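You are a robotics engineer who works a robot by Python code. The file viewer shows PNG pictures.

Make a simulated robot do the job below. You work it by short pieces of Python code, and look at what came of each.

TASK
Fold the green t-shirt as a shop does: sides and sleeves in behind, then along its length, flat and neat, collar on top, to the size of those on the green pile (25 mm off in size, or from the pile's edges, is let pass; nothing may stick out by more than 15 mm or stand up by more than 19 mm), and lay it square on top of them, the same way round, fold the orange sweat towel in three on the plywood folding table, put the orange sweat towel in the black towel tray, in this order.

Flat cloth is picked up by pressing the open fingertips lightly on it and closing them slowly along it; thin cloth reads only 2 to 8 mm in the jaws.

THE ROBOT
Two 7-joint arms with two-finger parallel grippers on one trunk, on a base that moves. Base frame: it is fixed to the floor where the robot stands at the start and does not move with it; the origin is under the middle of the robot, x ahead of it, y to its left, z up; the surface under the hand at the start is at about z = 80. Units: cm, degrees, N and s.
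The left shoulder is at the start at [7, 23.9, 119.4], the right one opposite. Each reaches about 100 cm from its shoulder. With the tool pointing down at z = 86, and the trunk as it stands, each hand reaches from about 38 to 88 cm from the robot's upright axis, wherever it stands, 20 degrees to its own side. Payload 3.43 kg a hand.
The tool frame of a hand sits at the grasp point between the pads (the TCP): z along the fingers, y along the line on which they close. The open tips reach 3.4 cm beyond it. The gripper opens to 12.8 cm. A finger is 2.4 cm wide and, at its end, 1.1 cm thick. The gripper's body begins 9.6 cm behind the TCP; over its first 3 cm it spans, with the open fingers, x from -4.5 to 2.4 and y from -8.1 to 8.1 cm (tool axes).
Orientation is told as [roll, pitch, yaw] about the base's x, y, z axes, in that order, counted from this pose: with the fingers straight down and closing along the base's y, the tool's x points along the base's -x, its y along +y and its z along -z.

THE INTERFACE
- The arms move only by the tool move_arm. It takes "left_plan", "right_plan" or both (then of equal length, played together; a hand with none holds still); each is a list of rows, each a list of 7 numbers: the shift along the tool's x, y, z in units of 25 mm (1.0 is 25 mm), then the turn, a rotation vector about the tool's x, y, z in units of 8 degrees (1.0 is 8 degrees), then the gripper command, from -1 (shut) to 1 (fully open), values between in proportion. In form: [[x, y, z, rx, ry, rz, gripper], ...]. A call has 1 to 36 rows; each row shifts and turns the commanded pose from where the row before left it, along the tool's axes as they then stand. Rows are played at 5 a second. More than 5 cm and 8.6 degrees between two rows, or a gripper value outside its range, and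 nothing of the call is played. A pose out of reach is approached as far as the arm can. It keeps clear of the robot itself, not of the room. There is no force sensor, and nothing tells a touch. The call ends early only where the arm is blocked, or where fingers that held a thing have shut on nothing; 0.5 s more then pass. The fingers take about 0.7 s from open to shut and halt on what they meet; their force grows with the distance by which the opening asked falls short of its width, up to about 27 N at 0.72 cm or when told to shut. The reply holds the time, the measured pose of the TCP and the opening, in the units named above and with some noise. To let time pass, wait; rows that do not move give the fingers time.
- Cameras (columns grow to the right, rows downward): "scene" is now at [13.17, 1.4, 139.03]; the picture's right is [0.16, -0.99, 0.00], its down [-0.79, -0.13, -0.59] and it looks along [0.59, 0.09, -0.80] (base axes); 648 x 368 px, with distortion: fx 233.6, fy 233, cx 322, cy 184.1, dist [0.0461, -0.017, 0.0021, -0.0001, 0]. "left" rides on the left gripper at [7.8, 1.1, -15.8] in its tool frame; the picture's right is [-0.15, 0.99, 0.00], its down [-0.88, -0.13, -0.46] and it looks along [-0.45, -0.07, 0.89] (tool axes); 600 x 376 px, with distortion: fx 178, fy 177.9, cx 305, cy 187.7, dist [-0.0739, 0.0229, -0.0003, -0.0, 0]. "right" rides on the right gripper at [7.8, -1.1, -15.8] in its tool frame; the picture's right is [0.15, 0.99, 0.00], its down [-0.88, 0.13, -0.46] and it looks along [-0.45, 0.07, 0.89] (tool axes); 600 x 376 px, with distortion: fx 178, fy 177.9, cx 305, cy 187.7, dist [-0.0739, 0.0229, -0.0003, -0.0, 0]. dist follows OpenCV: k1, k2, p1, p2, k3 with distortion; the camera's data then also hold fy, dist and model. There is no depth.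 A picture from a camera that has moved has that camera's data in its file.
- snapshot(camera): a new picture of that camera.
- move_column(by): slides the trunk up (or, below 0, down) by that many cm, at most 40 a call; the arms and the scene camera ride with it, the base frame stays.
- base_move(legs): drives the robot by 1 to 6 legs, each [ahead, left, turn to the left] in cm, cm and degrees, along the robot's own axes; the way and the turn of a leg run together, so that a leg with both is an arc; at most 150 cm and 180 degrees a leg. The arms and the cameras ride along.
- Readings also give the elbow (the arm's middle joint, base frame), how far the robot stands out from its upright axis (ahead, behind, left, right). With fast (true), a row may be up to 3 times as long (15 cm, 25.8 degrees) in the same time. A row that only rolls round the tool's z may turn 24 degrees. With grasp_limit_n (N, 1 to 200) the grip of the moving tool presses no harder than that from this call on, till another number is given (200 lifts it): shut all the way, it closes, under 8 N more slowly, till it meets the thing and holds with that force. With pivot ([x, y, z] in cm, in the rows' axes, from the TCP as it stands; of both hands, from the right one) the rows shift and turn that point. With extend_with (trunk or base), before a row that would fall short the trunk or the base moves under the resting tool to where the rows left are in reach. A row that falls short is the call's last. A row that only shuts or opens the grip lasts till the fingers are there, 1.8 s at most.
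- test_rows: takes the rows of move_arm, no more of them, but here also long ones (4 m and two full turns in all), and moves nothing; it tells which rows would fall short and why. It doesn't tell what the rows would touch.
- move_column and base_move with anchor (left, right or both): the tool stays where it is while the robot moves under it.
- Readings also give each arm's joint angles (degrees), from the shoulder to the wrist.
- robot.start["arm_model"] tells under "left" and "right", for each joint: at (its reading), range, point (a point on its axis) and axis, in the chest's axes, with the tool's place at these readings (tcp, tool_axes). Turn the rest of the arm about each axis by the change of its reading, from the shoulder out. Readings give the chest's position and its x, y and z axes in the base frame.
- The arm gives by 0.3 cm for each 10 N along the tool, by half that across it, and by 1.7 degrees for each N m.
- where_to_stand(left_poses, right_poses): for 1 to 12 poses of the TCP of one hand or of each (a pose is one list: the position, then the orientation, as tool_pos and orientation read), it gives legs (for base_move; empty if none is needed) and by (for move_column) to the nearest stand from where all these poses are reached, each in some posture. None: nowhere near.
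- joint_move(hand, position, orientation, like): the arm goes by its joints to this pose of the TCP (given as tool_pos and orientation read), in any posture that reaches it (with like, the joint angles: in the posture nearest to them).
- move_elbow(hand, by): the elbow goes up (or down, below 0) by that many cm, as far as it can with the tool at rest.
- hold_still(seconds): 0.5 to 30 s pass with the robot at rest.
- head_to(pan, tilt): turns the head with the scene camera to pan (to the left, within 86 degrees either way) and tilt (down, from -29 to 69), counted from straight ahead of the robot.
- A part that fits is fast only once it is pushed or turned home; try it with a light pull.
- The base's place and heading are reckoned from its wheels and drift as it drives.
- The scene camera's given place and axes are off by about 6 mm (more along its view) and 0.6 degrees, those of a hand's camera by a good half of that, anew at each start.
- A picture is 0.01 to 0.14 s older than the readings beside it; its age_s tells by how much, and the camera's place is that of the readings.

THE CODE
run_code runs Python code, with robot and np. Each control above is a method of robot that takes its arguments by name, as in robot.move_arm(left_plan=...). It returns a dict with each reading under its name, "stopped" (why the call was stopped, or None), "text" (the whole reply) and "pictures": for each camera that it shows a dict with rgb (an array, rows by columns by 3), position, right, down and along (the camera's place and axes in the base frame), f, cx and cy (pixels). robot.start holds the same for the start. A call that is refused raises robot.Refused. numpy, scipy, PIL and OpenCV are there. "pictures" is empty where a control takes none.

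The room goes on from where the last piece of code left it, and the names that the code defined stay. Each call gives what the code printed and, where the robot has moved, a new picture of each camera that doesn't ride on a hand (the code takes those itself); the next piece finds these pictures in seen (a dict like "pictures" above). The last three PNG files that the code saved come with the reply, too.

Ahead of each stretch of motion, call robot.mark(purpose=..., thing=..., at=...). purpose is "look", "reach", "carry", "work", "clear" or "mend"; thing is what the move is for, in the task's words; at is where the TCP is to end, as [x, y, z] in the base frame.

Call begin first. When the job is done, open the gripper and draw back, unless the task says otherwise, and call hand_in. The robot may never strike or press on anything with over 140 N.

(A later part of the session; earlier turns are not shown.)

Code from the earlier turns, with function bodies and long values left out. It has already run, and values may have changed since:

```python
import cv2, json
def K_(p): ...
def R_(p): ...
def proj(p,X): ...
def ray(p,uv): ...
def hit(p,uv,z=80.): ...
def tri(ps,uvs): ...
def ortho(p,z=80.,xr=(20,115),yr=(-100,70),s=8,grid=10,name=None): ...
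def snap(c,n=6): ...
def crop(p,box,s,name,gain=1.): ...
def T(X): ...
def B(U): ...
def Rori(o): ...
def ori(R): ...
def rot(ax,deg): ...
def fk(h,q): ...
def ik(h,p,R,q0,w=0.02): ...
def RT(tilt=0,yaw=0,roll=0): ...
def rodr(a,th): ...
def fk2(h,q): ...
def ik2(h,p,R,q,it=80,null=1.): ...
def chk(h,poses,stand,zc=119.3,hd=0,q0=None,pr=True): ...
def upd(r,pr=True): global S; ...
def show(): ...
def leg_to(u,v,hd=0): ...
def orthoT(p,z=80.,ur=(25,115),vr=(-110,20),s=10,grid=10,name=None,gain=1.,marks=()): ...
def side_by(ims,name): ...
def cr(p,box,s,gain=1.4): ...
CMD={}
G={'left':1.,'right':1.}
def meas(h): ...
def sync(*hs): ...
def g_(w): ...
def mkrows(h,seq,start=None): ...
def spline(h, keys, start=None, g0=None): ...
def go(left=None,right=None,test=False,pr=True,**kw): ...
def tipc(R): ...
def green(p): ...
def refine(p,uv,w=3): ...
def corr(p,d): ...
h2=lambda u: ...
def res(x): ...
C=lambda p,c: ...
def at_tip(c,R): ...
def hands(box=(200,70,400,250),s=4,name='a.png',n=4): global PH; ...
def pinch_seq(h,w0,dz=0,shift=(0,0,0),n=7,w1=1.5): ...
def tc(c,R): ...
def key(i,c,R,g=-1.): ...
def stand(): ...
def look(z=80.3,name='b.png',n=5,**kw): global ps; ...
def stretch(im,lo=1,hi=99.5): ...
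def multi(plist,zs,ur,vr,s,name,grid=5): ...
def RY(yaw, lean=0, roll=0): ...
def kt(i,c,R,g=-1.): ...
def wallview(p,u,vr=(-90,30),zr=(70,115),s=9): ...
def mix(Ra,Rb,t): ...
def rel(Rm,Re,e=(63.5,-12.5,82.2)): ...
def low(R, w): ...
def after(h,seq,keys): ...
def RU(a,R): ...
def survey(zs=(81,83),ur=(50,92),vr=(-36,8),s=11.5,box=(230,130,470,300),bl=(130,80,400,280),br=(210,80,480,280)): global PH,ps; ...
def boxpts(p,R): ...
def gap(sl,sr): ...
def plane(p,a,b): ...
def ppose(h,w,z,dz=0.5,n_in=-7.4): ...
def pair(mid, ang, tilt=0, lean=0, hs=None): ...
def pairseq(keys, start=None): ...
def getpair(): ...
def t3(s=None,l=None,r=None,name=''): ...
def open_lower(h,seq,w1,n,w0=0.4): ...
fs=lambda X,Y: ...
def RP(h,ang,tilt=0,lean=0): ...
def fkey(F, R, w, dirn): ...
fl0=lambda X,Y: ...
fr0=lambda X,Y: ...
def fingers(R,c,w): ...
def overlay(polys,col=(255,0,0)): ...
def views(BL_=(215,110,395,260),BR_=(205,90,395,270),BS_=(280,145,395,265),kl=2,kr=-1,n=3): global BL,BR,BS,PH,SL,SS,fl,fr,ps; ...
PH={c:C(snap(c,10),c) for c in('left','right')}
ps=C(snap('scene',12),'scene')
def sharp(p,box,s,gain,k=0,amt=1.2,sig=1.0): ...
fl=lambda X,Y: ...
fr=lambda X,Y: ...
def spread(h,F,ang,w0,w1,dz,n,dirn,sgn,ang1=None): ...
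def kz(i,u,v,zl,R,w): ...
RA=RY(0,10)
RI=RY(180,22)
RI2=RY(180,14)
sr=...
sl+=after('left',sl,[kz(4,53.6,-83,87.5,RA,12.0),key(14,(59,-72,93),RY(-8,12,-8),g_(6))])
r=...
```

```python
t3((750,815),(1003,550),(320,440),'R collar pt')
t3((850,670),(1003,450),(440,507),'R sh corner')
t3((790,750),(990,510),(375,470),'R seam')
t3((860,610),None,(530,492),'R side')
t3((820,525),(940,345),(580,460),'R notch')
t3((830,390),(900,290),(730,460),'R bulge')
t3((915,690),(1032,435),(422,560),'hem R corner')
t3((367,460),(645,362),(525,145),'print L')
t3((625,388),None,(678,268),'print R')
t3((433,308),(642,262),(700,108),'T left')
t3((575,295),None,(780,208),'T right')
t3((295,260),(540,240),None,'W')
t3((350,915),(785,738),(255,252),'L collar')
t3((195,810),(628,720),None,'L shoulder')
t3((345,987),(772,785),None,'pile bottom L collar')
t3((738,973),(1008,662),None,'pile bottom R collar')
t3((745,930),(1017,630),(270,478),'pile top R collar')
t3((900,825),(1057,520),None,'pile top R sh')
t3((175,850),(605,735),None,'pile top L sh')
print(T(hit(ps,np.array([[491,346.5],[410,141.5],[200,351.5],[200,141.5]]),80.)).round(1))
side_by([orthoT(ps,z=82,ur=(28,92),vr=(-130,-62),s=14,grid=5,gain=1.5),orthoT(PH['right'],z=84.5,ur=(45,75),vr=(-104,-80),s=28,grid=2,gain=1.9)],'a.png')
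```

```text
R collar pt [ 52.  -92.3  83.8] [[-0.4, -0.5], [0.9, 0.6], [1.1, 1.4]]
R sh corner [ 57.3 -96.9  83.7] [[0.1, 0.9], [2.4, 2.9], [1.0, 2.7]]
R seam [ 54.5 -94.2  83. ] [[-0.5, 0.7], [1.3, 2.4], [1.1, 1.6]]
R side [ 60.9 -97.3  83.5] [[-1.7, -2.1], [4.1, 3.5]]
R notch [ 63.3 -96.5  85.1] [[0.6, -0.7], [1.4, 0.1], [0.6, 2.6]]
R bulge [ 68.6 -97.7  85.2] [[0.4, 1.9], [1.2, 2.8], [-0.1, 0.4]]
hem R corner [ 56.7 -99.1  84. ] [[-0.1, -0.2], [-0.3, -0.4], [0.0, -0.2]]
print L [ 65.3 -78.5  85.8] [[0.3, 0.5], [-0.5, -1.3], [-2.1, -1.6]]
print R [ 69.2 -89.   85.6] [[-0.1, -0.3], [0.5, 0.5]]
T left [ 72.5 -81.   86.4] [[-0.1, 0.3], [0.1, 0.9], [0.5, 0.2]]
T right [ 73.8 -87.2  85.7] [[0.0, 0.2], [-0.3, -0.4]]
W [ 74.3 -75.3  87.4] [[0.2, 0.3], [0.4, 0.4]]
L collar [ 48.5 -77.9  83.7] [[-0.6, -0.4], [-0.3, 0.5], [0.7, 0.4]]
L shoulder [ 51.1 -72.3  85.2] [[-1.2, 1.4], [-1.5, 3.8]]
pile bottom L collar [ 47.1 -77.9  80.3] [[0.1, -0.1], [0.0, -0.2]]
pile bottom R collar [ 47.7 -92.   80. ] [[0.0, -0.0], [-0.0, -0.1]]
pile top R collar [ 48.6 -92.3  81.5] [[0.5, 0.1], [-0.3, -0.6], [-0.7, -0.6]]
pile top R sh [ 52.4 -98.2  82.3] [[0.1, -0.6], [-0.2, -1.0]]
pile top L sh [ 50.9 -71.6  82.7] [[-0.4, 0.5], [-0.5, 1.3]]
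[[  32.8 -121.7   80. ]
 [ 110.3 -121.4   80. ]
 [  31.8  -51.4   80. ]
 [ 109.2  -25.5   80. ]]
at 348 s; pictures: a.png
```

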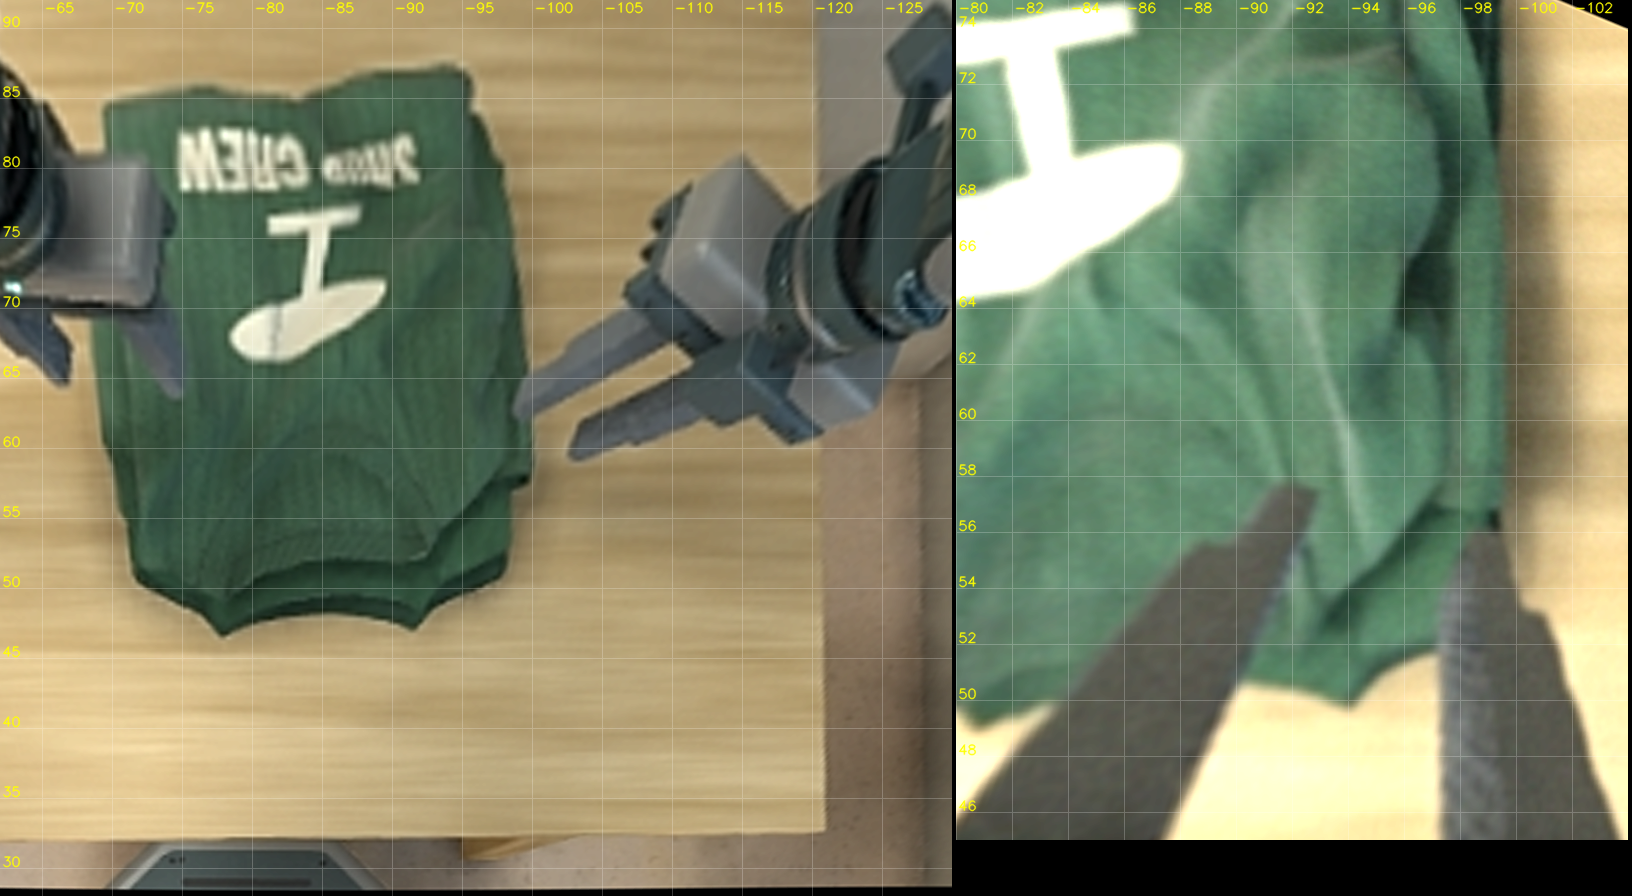

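```python
print([T(p['position']).round(1) for p in (ps,PH['left'],PH['right'])])
def green(im): a=im.astype(float); return (a[...,1]-a[...,0])/(a.sum(-1)+1)
def edges(p,z,us,side,vr=(-104,-62)):
    im=orthoT(p,z=z,ur=(40,92),vr=vr,s=10,grid=0); g=cv2.GaussianBlur(green(im),(0,0),1); out=[]
    for u in us:
        row=g[int((92-u)*10)]; m=np.where(row>0.035)[0]
        out.append(round(vr[1]-(m[0] if side=='l' else m[-1])/10,1) if len(m) else None)
    return out
us=[53,55,58,61,64,67,70,73,76,79,81]
print(us)
for z in(82,84):
    print(z,'scene L',edges(ps,z,us,'l')); print(z,'left  L',edges(PH['left'],z,us,'l')); print(z,'scene R',edges(ps,z,us,'r')); print(z,'right R',edges(PH['right'],z,us,'r'))
side_by([orthoT(PH['left'],z=83.5,ur=(44,88),vr=(-84,-64),s=22,grid=2,gain=2.0),orthoT(ps,z=83.5,ur=(44,88),vr=(-102,-66),s=22,grid=2,gain=1.7),orthoT(PH['right'],z=83.5,ur=(44,88),vr=(-104,-86),s=22,grid=2,gain=1.9)],'a.png')
```

```text
[array([ 25.3, -79.6, 149.9]), array([ 48.2, -66.5, 109.7]), array([  61.5, -107.3,  108.9])]
[53, 55, 58, 61, 64, 67, 70, 73, 76, 79, 81]
82 scene L [np.float64(-71.3), np.float64(-71.0), np.float64(-70.3), np.float64(-69.4), np.float64(-69.1), np.float64(-64.8), np.float64(-62.0), np.float64(-63.2), np.float64(-62.0), np.float64(-62.0), np.float64(-62.0)]
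82 left  L [np.float64(-71.2), np.float64(-71.3), np.float64(-70.8), np.float64(-70.0), np.float64(-69.7), np.float64(-70.4), np.float64(-70.3), np.float64(-69.9), np.float64(-69.8), np.float64(-69.6), np.float64(-69.4)]
82 scene R [np.float64(-98.3), np.float64(-98.5), np.float64(-99.8), np.float64(-99.9), np.float64(-99.1), np.float64(-99.4), np.float64(-99.1), np.float64(-98.7), np.float64(-98.4), np.float64(-97.8), np.float64(-97.0)]
82 right R [np.float64(-96.5), np.float64(-97.3), np.float64(-98.8), np.float64(-98.8), np.float64(-98.8), np.float64(-98.8), np.float64(-98.5), np.float64(-98.6), np.float64(-98.6), np.float64(-95.0), np.float64(-90.4)]
84 scene L [np.float64(-71.5), np.float64(-70.9), np.float64(-70.3), np.float64(-69.6), np.float64(-69.3), np.float64(-64.0), np.float64(-62.7), np.float64(-62.0), np.float64(-62.0), np.float64(-62.0), np.float64(-62.0)]
84 left  L [np.float64(-70.9), np.float64(-70.8), np.float64(-70.4), np.float64(-69.7), np.float64(-70.1), np.float64(-70.0), np.float64(-69.7), np.float64(-69.5), np.float64(-69.2), np.float64(-69.1), np.float64(-67.2)]
84 scene R [np.float64(-97.9), np.float64(-97.9), np.float64(-99.4), np.float64(-99.2), np.float64(-99.0), np.float64(-98.6), np.float64(-98.4), np.float64(-98.0), np.float64(-97.6), np.float64(-96.8), np.float64(-96.0)]
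84 right R [np.float64(-97.2), np.float64(-97.9), np.float64(-99.4), np.float64(-99.5), np.float64(-99.5), np.float64(-99.4), np.float64(-99.2), np.float64(-99.3), np.float64(-99.2), np.float64(-92.9), np.float64(-88.1)]
at 348 s; pictures: a.png
```

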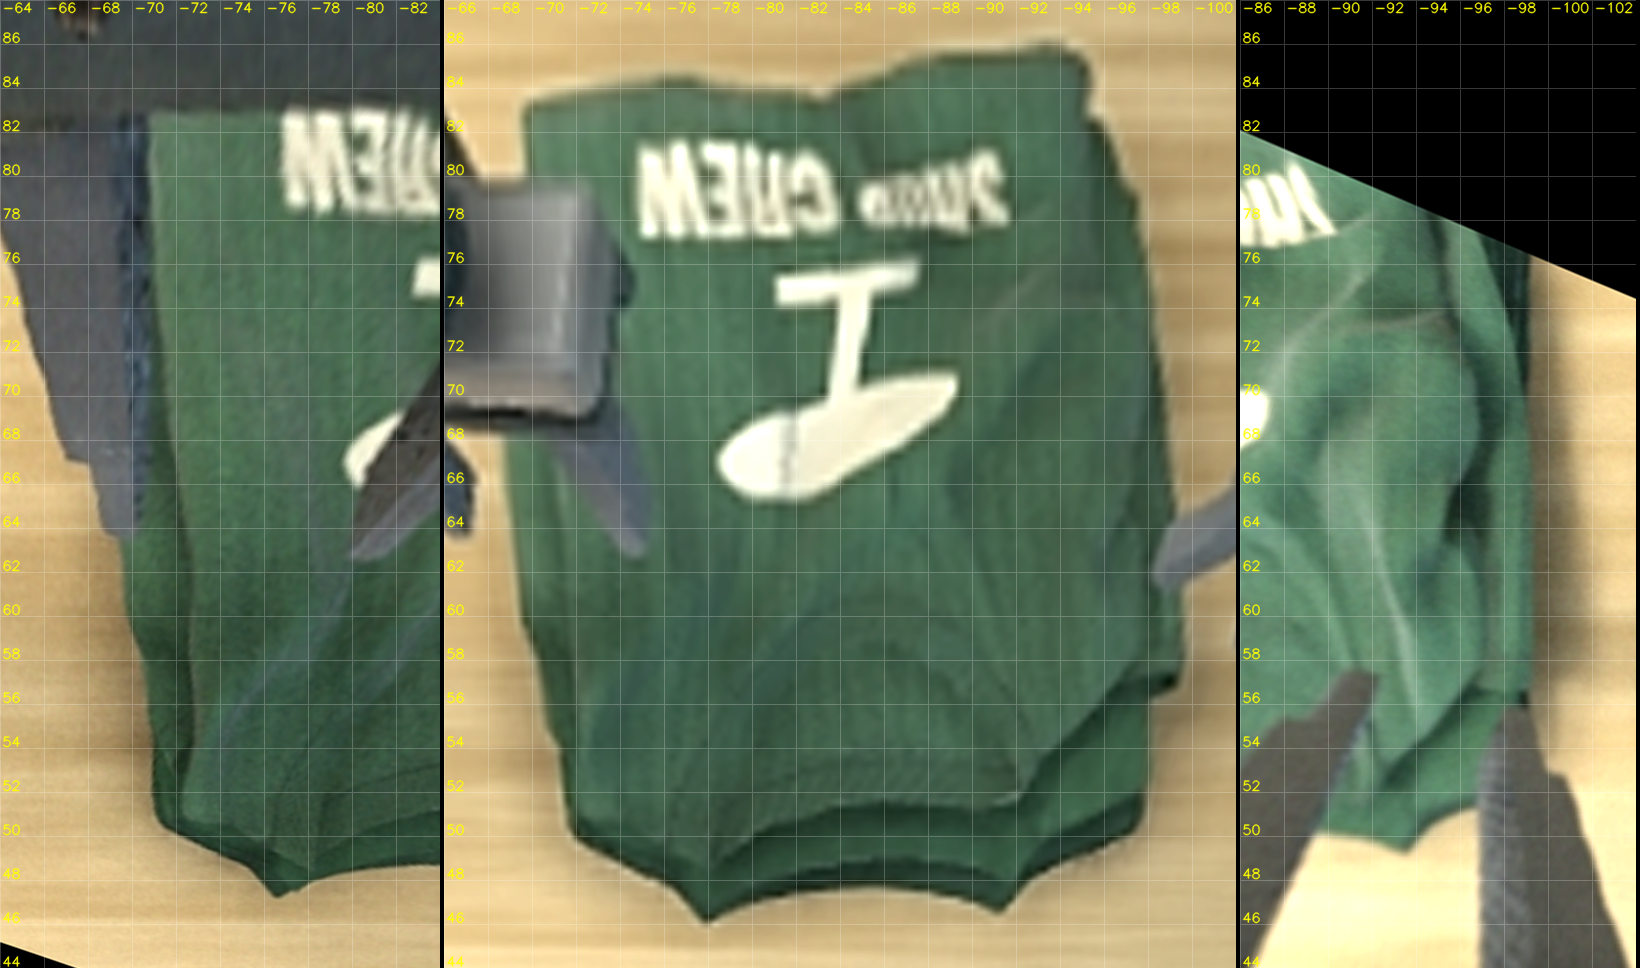

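```python
Ra=RP('right',-41,0); Rb=RP('right',-60,0)
sr=spline('right',[kz(5,56.2,-95.2,87.0,RP('right',-38,6),0.8),kz(9,56.1,-94.6,82.7,Ra,0.8),kz(10,56.0,-94.6,82.68,Ra,0.8),kz(17,51.9,-95.7,82.62,Rb,0.8),kz(18,51.9,-95.7,82.62,Rb,0.8),kz(22,52.3,-96.0,87,Rb,1.2),key(30,(62,-97,93),RP('right',-35,8),g_(4))])
RL=RY(0,0)
sl=spline('left',[kz(8,76,-75.6,90.5,RY(-2,3),4.4),kz(11,77.8,-75.6,87.5,RL,4.4),kz(17,78.2,-75.6,82.7,RL,4.4),kz(19,78.2,-75.6,82.7,RL,4.4),kz(24,78.2,-75.6,88.5,RL,4.4),key(30,(77,-71,93),RY(-15,3,-5),g_(4.4))])
print(min(gap(sl,sr))); r=go(left=sl,right=sr,test=True)
if 'every row is in reach' in r['text'] and min(gap(sl,sr))>3:
    robot.mark(purpose='work',thing='green t-shirt: right shoulder into place, fold patted flat',at=B(sr[17][0]).tolist())
    r=go(left=sl,right=sr)
    views(BL_=(130,30,470,290),BR_=(150,40,450,290),BS_=(270,160,405,295),n=4,kl=2,kr=-1)
```

```text
10.0
left_plan 30 max step 2.9 cm 3.8 deg
right_plan 30 max step 1.8 cm 6.1 deg
every row is in reach
left T [ 76.97 -70.7   96.34] oriT [ -4.9  -3.  -15. ] w 4.38 q [80.5, 25.7, -90.0, 88.3, 82.4, -79.9, 47.9] elb [ 58. -40. 123.]
right T [ 61.78 -97.39  96.44] oriT [ -8.   -0.2 144.8] w 3.98 q [91.2, 44.6, -108.6, 123.6, 76.9, -67.4, -63.8] elb [  50. -131.  129.]
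t 354.7 base T [ 11.5 -79.2] hd -0.5 chest z 129.72 head [0.0, 50.0]
left meas-cmd [ 0.07 -0.03 -0.04]
right meas-cmd [ 0.05 -0.01  0.07]
at 355 s; pictures: scene, a.png, b.png, c.png
```

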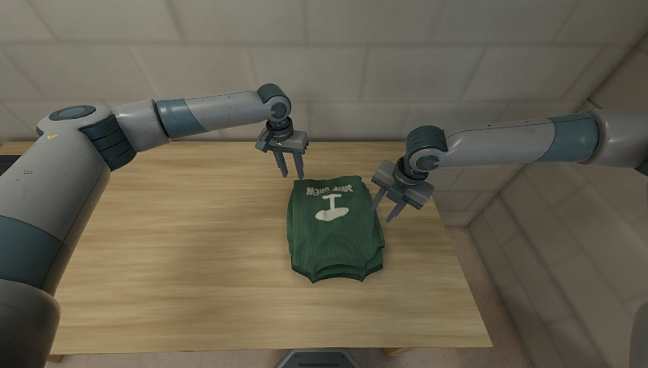

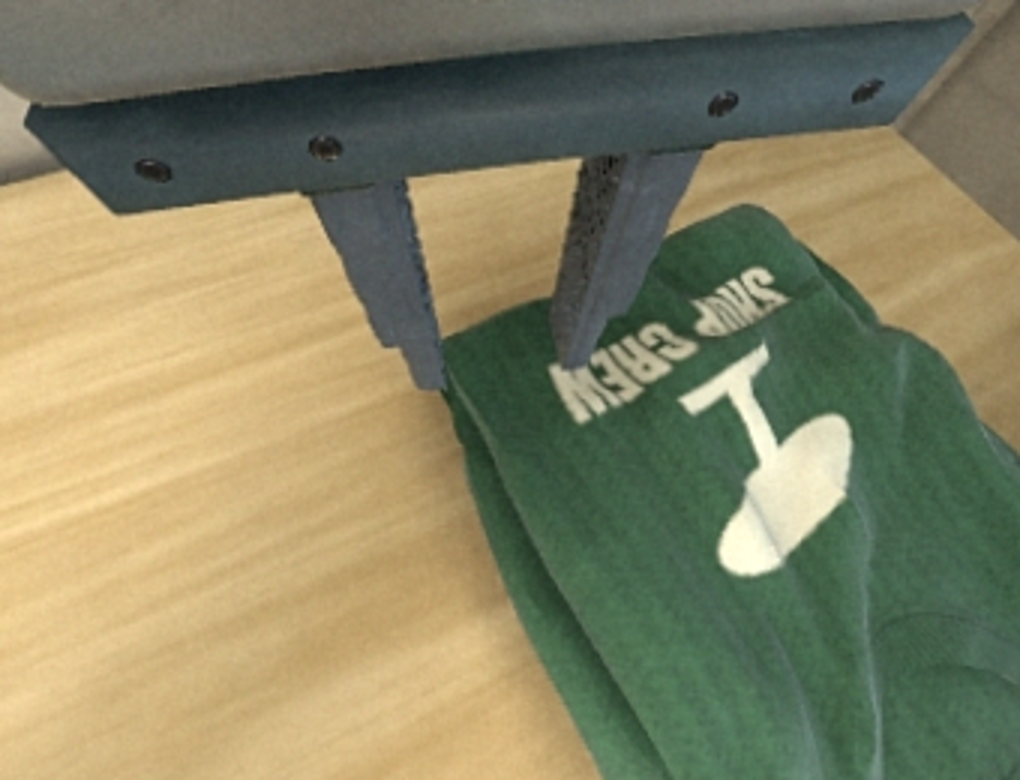

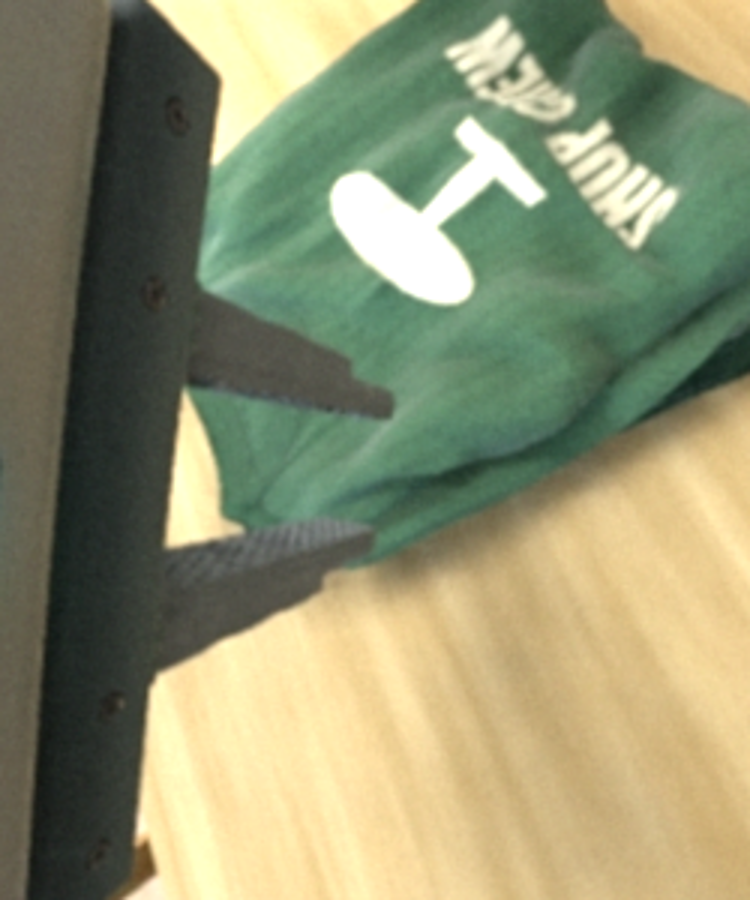

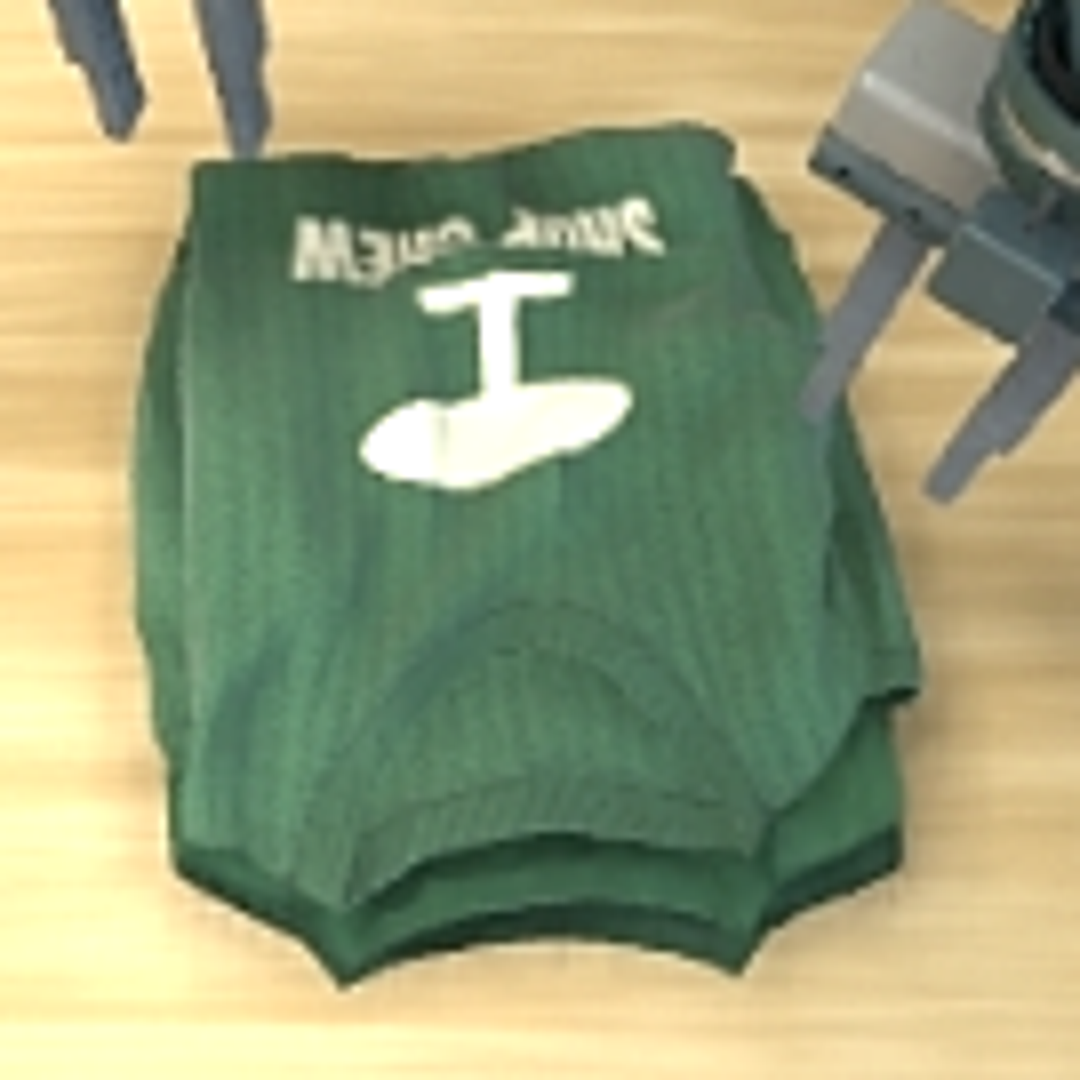

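```python
show()
t3((295,278),(580,422),(447,55),'W near')
t3((298,220),(550,368),(503,18),'W far')
t3((418,297),(683,403),(462,125),'T left')
t3((570,283),(765,352),(542,198),'T right')
t3((362,452),(735,570),(345,178),'print L')
t3((632,400),(843,422),(462,300),'print R')
t3((662,252),(788,298),(640,248),'S near')
t3((645,200),(765,268),(672,190),'S far')
t3((195,165),(442,342),None,'L fold corner')
t3((715,128),(755,205),None,'R fold corner')
t3((765,850),None,(222,520),'R collar')
t3((790,805),None,(270,510),'R seam')
t3((790,320),(912,338),(600,350),'R bulge')
t3((500,650),(960,665),None,'front neck')
side_by([orthoT(ps,z=84,ur=(44,88),vr=(-102,-66),s=20,grid=2,gain=1.7),orthoT(PH['right'],z=84,ur=(44,88),vr=(-102,-66),s=20,grid=2,gain=1.9)],'a.png')
```

```text
left T [ 76.97 -70.7   96.34] oriT [ -4.9  -3.  -15. ] w 4.38 q [80.5, 25.7, -90.0, 88.3, 82.4, -79.9, 47.9] elb [ 58. -40. 123.]
right T [ 61.78 -97.39  96.44] oriT [ -8.   -0.2 144.8] w 3.98 q [91.2, 44.6, -108.6, 123.6, 76.9, -67.4, -63.8] elb [  50. -131.  129.]
t 354.7 base T [ 11.5 -79.2] hd -0.5 chest z 129.72 head [0.0, 50.0]
W near [ 74.7 -75.2  85.6] [[0.2, 0.2], [0.1, -0.4], [-0.8, -0.3]]
W far [ 78.1 -75.2  85.4] [[0.3, 0.3], [0.3, -0.1], [-0.9, -0.2]]
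T left [ 73.3 -80.5  86.2] [[0.2, 0.2], [-0.3, -0.9], [-1.2, -0.9]]
T right [ 74.2 -86.9  86.1] [[-0.1, 0.2], [0.0, 0.7], [0.3, 0.4]]
print L [ 66.  -78.4  85.7] [[0.6, -0.2], [2.4, 1.9], [0.8, 2.1]]
print R [ 68.9 -89.2  85.2] [[-0.4, 0.0], [-1.0, -0.7], [-0.1, -1.2]]
S near [ 76.7 -91.4  85.2] [[0.4, -0.1], [0.4, -0.2], [-0.3, 0.4]]
S far [ 78.6 -90.4  86.5] [[-0.4, -0.0], [-0.4, 0.1], [0.6, -0.3]]
L fold corner [ 81.7 -70.4  85.3] [[0.3, -0.3], [0.4, -0.8]]
R fold corner [ 83.7 -94.2  85.5] [[-0.1, 0.3], [-0.1, 0.6]]
R collar [ 50.4 -93.   84.2] [[1.3, 0.6], [-2.0, -0.2]]
R seam [ 52.8 -93.9  82.8] [[-0.5, -0.3], [0.9, 0.1]]
R bulge [ 71.8 -95.7  86.9] [[-0.9, -0.2], [1.3, 3.8], [4.4, 4.9]]
front neck [ 57.9 -84.2  86.3] [[2.7, -2.4], [2.7, -8.1]]
at 355 s; pictures: a.png
```

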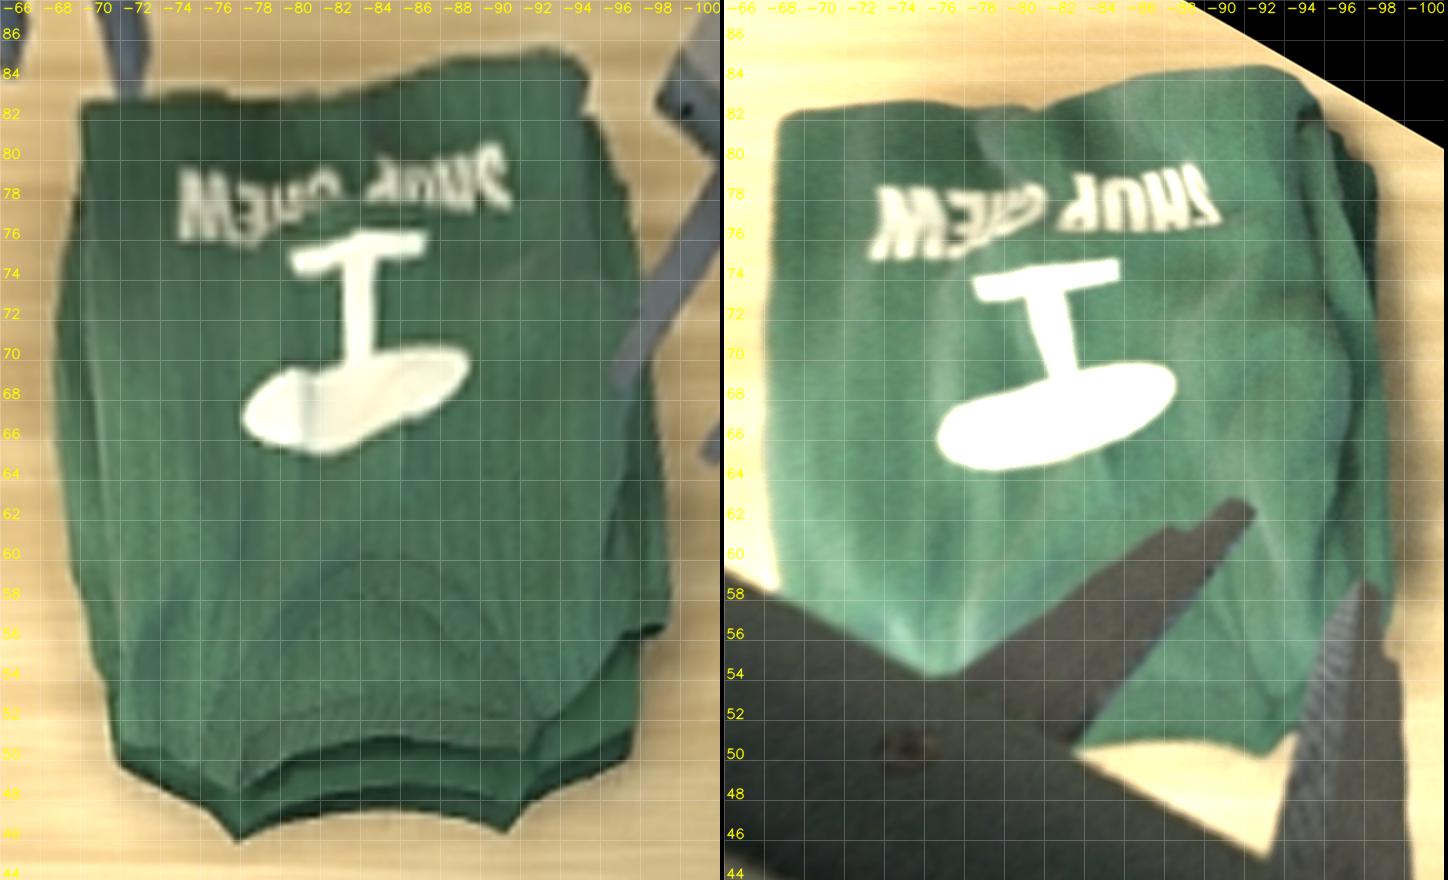

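```python
Ra=RP('right',-35,8); Fi=np.array([56.4,-94.0,83.15]); dn=[-0.5,-0.8,0]
k=fkey(Fi,Ra,3.8,dn)
sr=spline('right',[(5,k[0]+[0.3,-0.3,3.8],Ra,k[2]),(9,)+k])
sr+=[fkey(Fi,Ra,w,dn) for w in np.linspace(3.8,1.3,6)[1:]]; k=fkey(Fi,Ra,0.5,dn); sr+=[(k[0],Ra,-1.)]*2
sr+=after('right',sr,[key(3,(55.9,-94.4,84.5),RP('right',-38,17),-1),key(10,(52.4,-96.0,84.6),RP('right',-52,36),-1),key(12,(52.3,-96.1,84.1),RP('right',-53,38),-1)])
sl=spline('left',[key(len(sr),(70,-72,93),RY(-88,12),g_(5.5))])
print(min(gap(sl,sr))); r=go(left=sl,right=sr,test=True)
if 'every row is in reach' in r['text'] and min(gap(sl,sr))>3:
    robot.mark(purpose='work',thing='green t-shirt: right shoulder corner into place',at=B(sr[-1][0]).tolist())
    r=go(left=sl,right=sr)
    views(BL_=(130,30,470,290),BR_=(130,30,400,290),BS_=(270,160,405,295),n=2,kl=1,kr=-1)
```

```text
15.5
left_plan 28 max step 0.3 cm 3.6 deg
right_plan 28 max step 2.3 cm 4.0 deg
every row is in reach
left T [ 70.05 -71.3   96.32] oriT [  0.  -11.8 -88.2] w 5.58 q [80.2, 32.0, -91.8, 102.7, 83.6, -73.6, -17.3] elb [ 56. -36. 123.]
right T [ 50.62 -97.39  86.84] oriT [-38.   0. 127.] w 0.25 q [53.8, 59.4, -106.1, 142.7, 4.7, -59.6, -22.9] elb [  37. -139.  114.]
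t 361.0 base T [ 11.5 -79.2] hd -0.5 chest z 129.69 head [0.0, 50.0]
left meas-cmd [ 0.08 -0.   -0.01]
right meas-cmd [-0.01 -0.03  0.06]
at 364 s; pictures: scene, a.png, b.png, c.png
```

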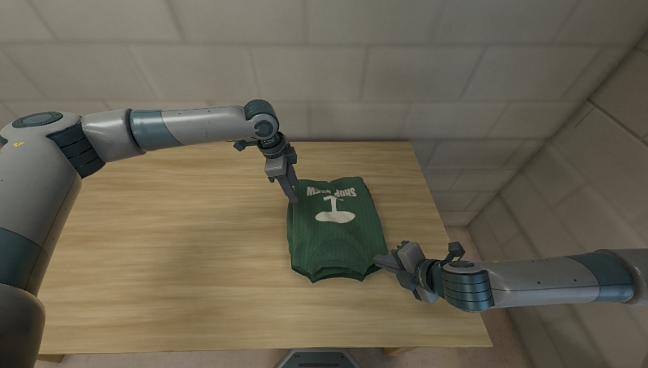

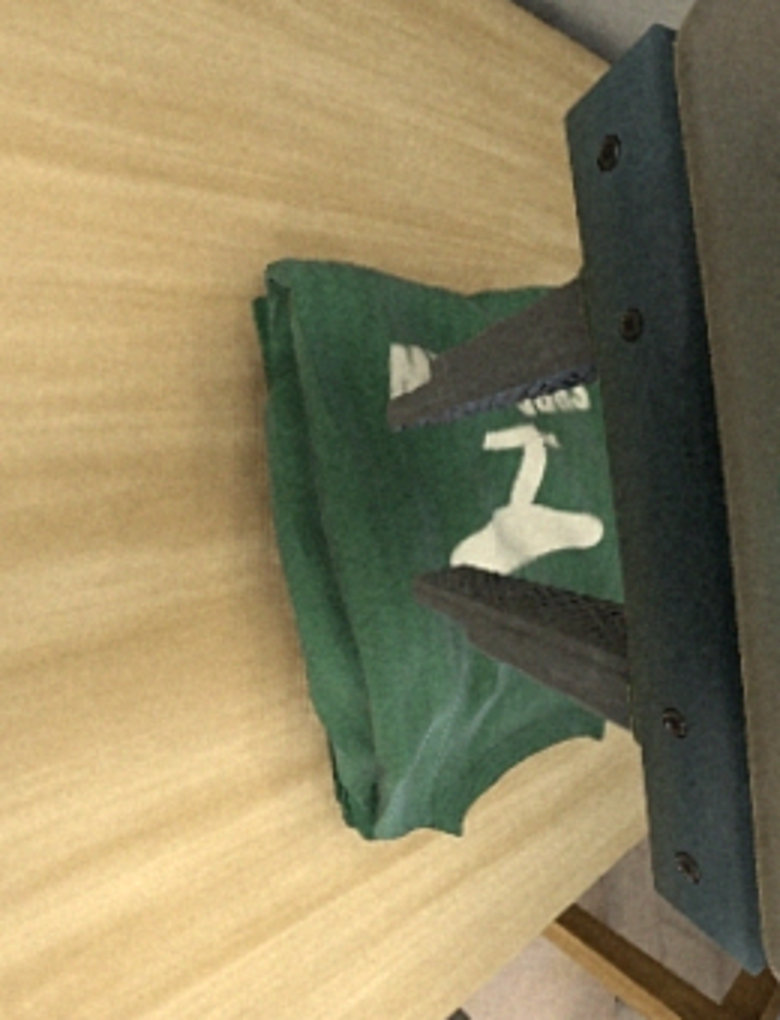

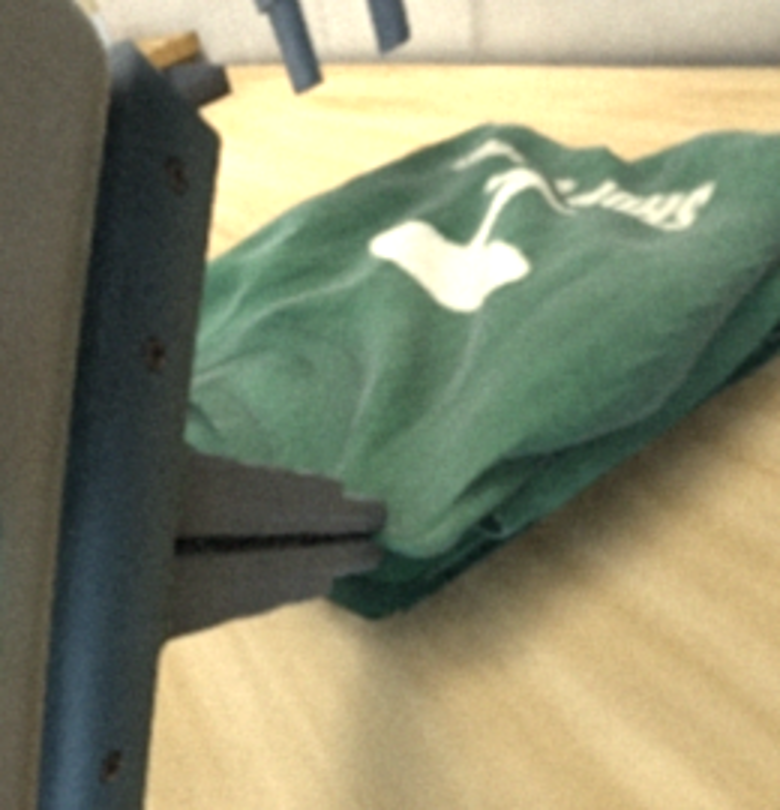

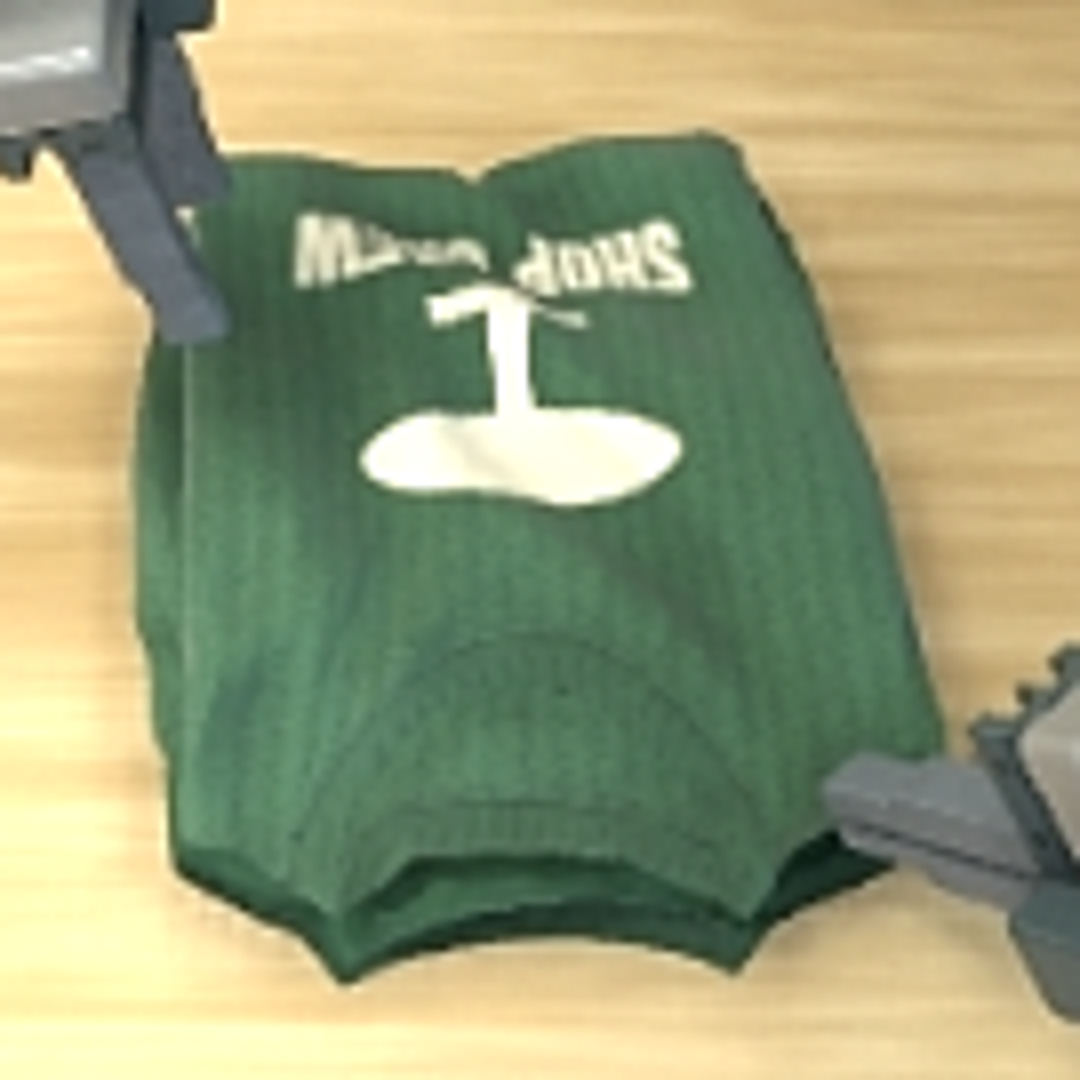

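```python
show()
t3((362,462),(450,565),(372,245),'print L')
t3((682,448),(603,525),(527,268),'print R')
t3((570,505),None,(460,310),'print low')
t3((430,310),(485,440),None,'T left')
t3((495,288),(530,428),(515,172),'T top')
t3((585,322),None,(575,210),'T right')
t3((692,288),None,(697,230),'S near')
t3((297,287),(390,397),(455,168),'W near')
t3((752,917),(603,740),None,'R collar')
t3((343,920),(462,835),None,'L collar')
t3((190,848),(375,838),None,'L sh')
t3((945,740),None,(440,555),'R corner')
us=[53,55,58,61,64,67,70,73,76,79,81]
print(us,[T(p['position']).round(1) for p in (ps,PH['left'],PH['right'])])
f_=lambda a:[None if x is None else float(x) for x in a]
print('scene L',f_(edges(ps,84,us,'l'))); print('left  L',f_(edges(PH['left'],83.5,us,'l'))); print('scene R',f_(edges(ps,84.5,us,'r')))
side_by([orthoT(PH['left'],z=83.5,ur=(44,88),vr=(-84,-64),s=22,grid=2,gain=2.0),orthoT(ps,z=84.5,ur=(44,88),vr=(-104,-66),s=22,grid=2,gain=1.7)],'a.png')
```

```text
left T [ 70.05 -71.3   96.32] oriT [  0.  -11.8 -88.2] w 5.58 q [80.2, 32.0, -91.8, 102.7, 83.6, -73.6, -17.3] elb [ 56. -36. 123.]
right T [ 50.62 -97.39  86.84] oriT [-38.   0. 127.] w 0.25 q [53.8, 59.4, -106.1, 142.7, 4.7, -59.6, -22.9] elb [  37. -139.  114.]
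t 361.0 base T [ 11.5 -79.2] hd -0.5 chest z 129.69 head [0.0, 50.0]
print L [ 65.6 -78.2  85. ] [[-0.1, 0.7], [-0.2, -0.1], [-1.1, -1.0]]
print R [ 65.9 -90.8  86.5] [[-0.4, -0.6], [-0.7, 0.4], [1.3, -0.3]]
print low [ 65.  -86.7  83.4] [[0.1, -0.3], [0.5, 0.6]]
T left [ 72.6 -80.9  86.2] [[-0.1, 0.1], [0.1, 0.1]]
T top [ 72.8 -83.4  87.4] [[-0.7, 0.4], [-1.6, -0.3], [-1.8, -3.0]]
T right [ 72.3 -87.5  86. ] [[0.0, -0.1], [0.2, 0.3]]
S near [ 75.  -92.5  84.8] [[0.1, -0.2], [0.5, 0.7]]
W near [ 74.9 -75.1  85.4] [[-0.2, -0.9], [-2.8, -0.5], [0.1, -1.2]]
R collar [ 48.4 -92.1  83.5] [[0.1, -0.1], [-0.1, -0.1]]
L collar [ 48.2 -77.8  83.5] [[-0.1, 0.1], [0.1, 0.1]]
L sh [ 50.9 -72.2  83.1] [[-0.2, 0.1], [0.2, 0.2]]
R corner [ 53.9 -99.5  85.1] [[0.1, 0.9], [-2.0, -1.6]]
[53, 55, 58, 61, 64, 67, 70, 73, 76, 79, 81] [array([ 25.3, -79.6, 149.8]), array([ 71.1, -60.3, 110.1]), array([  48.3, -108.5,  100. ])]
scene L [-71.4, -70.8, -70.2, -69.6, -69.3, -69.0, -69.0, -70.8, -70.5, -70.2, -68.4]
left  L [-70.6, -70.2, -70.3, -69.7, -69.5, -69.2, -69.1, -69.2, -69.6, -69.3, -70.0]
scene R [-102.3, -102.1, -99.4, -99.2, -99.1, -98.8, -98.2, -97.9, -97.5, -96.5, -95.8]
at 364 s; pictures: a.png
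```

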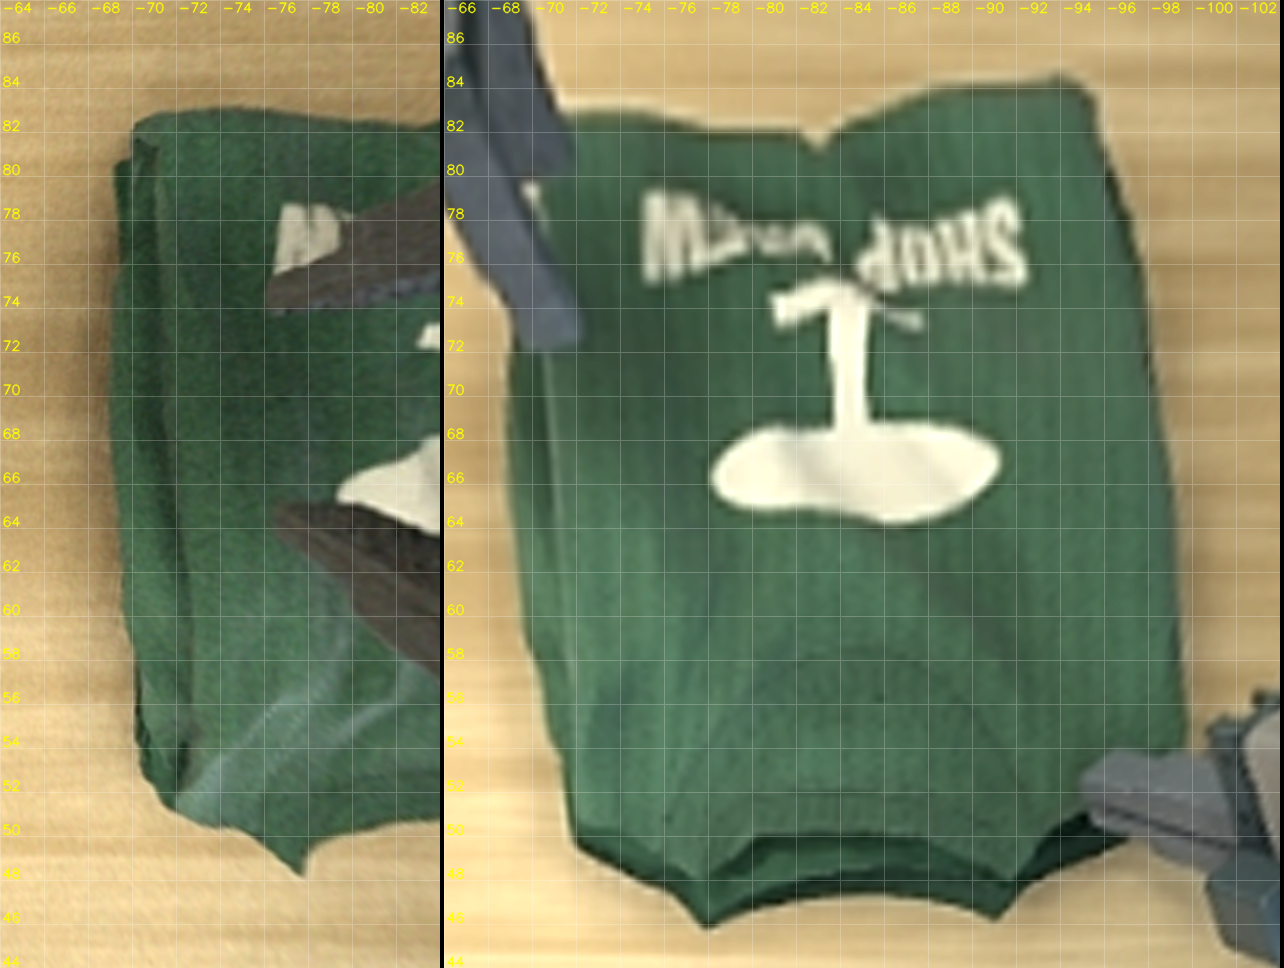

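```python
Rr=RP('right',-53,36)
sr=spline('right',[key(2,(52.3,-95.6,83.9),Rr,-1)])
sr+=open_lower('right',sr,3.2,4)
p,R,g=sr[-1]; c=p+3.4*R[:,2]
RPL=RP('left',-87,0,15); RPR=RP('right',-87,0,15)
sr+=after('right',sr,[key(3,c+[-1.2,-2.2,0.5],RP('right',-52,26),g),key(7,c+[0.5,-2.6,4.6],RP('right',-58,16,4),g),key(12,(62,-93,91.5),RP('right',-78,4,12),g_(5)),kz(16,69.3,-88.2,88.5,RPR,6)])
sl=spline('left',[kz(len(sr)-6,69.5,-76,92,RPL,6),kz(len(sr),69.2,-81.2,88.5,RPL,6)])
def pat(h,seq,u,v,R,w,zl=82.7,zu=87.8,nm=3):
    k=[]; i=0
    if nm: i=nm; k.append(kz(i,u,v,zu,R,w))
    k+=[kz(i+4,u,v,zl,R,w),kz(i+5,u,v,zl,R,w),kz(i+8,u,v,zu-1.0,R,w)]
    return after(h,seq,k)
sr+=pat('right',sr,69.3,-88.2,RPR,6,nm=0); sl+=pat('left',sl,69.2,-81.2,RPL,6,nm=0)
print(len(sr),min(gap(sl,sr))); r=go(left=sl,right=sr,test=True)
sr2=pat('right',sr,68.5,-94.0,RPR,6); sl2=pat('left',sl,69.0,-74.6,RPL,6)
sr2+=after('right',sr2,[key(6,(66,-96,93),RP('right',-87,0,12),g_(6))]); sl2+=after('left',sl2,[key(6,(66,-72,93),RP('left',-87,0,12),g_(6))])
if 'every row is in reach' in r['text'] and min(gap(sl,sr))>1.5:
    robot.mark(purpose='work',thing='green t-shirt: pat it flat',at=B(sr[-4][0]).tolist())
    r=go(left=sl,right=sr); r=go(left=sl2,right=sr2)
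    views(BL_=(130,30,470,290),BR_=(130,30,470,290),BS_=(270,160,405,295),n=4,kl=1,kr=-1)
```

```text
30 5.0
left_plan 30 max step 1.9 cm 0.3 deg
right_plan 30 max step 2.9 cm 5.5 deg
every row is in reach
left T [ 69.25 -80.3   90.34] oriT [ -0.2 -14.9 -87.2] w 5.88 q [74.7, 22.0, -93.8, 96.8, 77.5, -67.6, -11.5] elb [ 58. -43. 119.]
right T [ 69.39 -89.12  90.43] oriT [ -0.1 -15.   93.2] w 6.08 q [76.9, 33.8, -96.6, 100.7, 82.9, -64.9, -26.7] elb [  54. -125.  121.]
t 372.1 base T [ 11.5 -79.2] hd -0.5 chest z 129.77 head [0.0, 50.0]
left meas-cmd [ 0.1   0.02 -0.05]
right meas-cmd [ 0.04 -0.04  0.04]
left T [ 66.05 -71.24  96.24] oriT [  0.2 -12.1 -87.1] w 5.88 q [80.0, 34.2, -93.0, 111.0, 80.7, -72.9, -9.6] elb [ 55. -34. 123.]
right T [ 66.11 -96.71  96.38] oriT [  0.2 -12.2  93. ] w 5.97 q [82.7, 44.5, -96.2, 111.6, 86.3, -70.5, -26.6] elb [  50. -131.  125.]
t 376.1 base T [ 11.5 -79.2] hd -0.5 chest z 129.71 head [0.0, 50.0]
left meas-cmd [ 0.09  0.05 -0.09]
right meas-cmd [ 0.08 -0.    0.05]
at 376 s; pictures: scene, a.png, b.png, c.png
```

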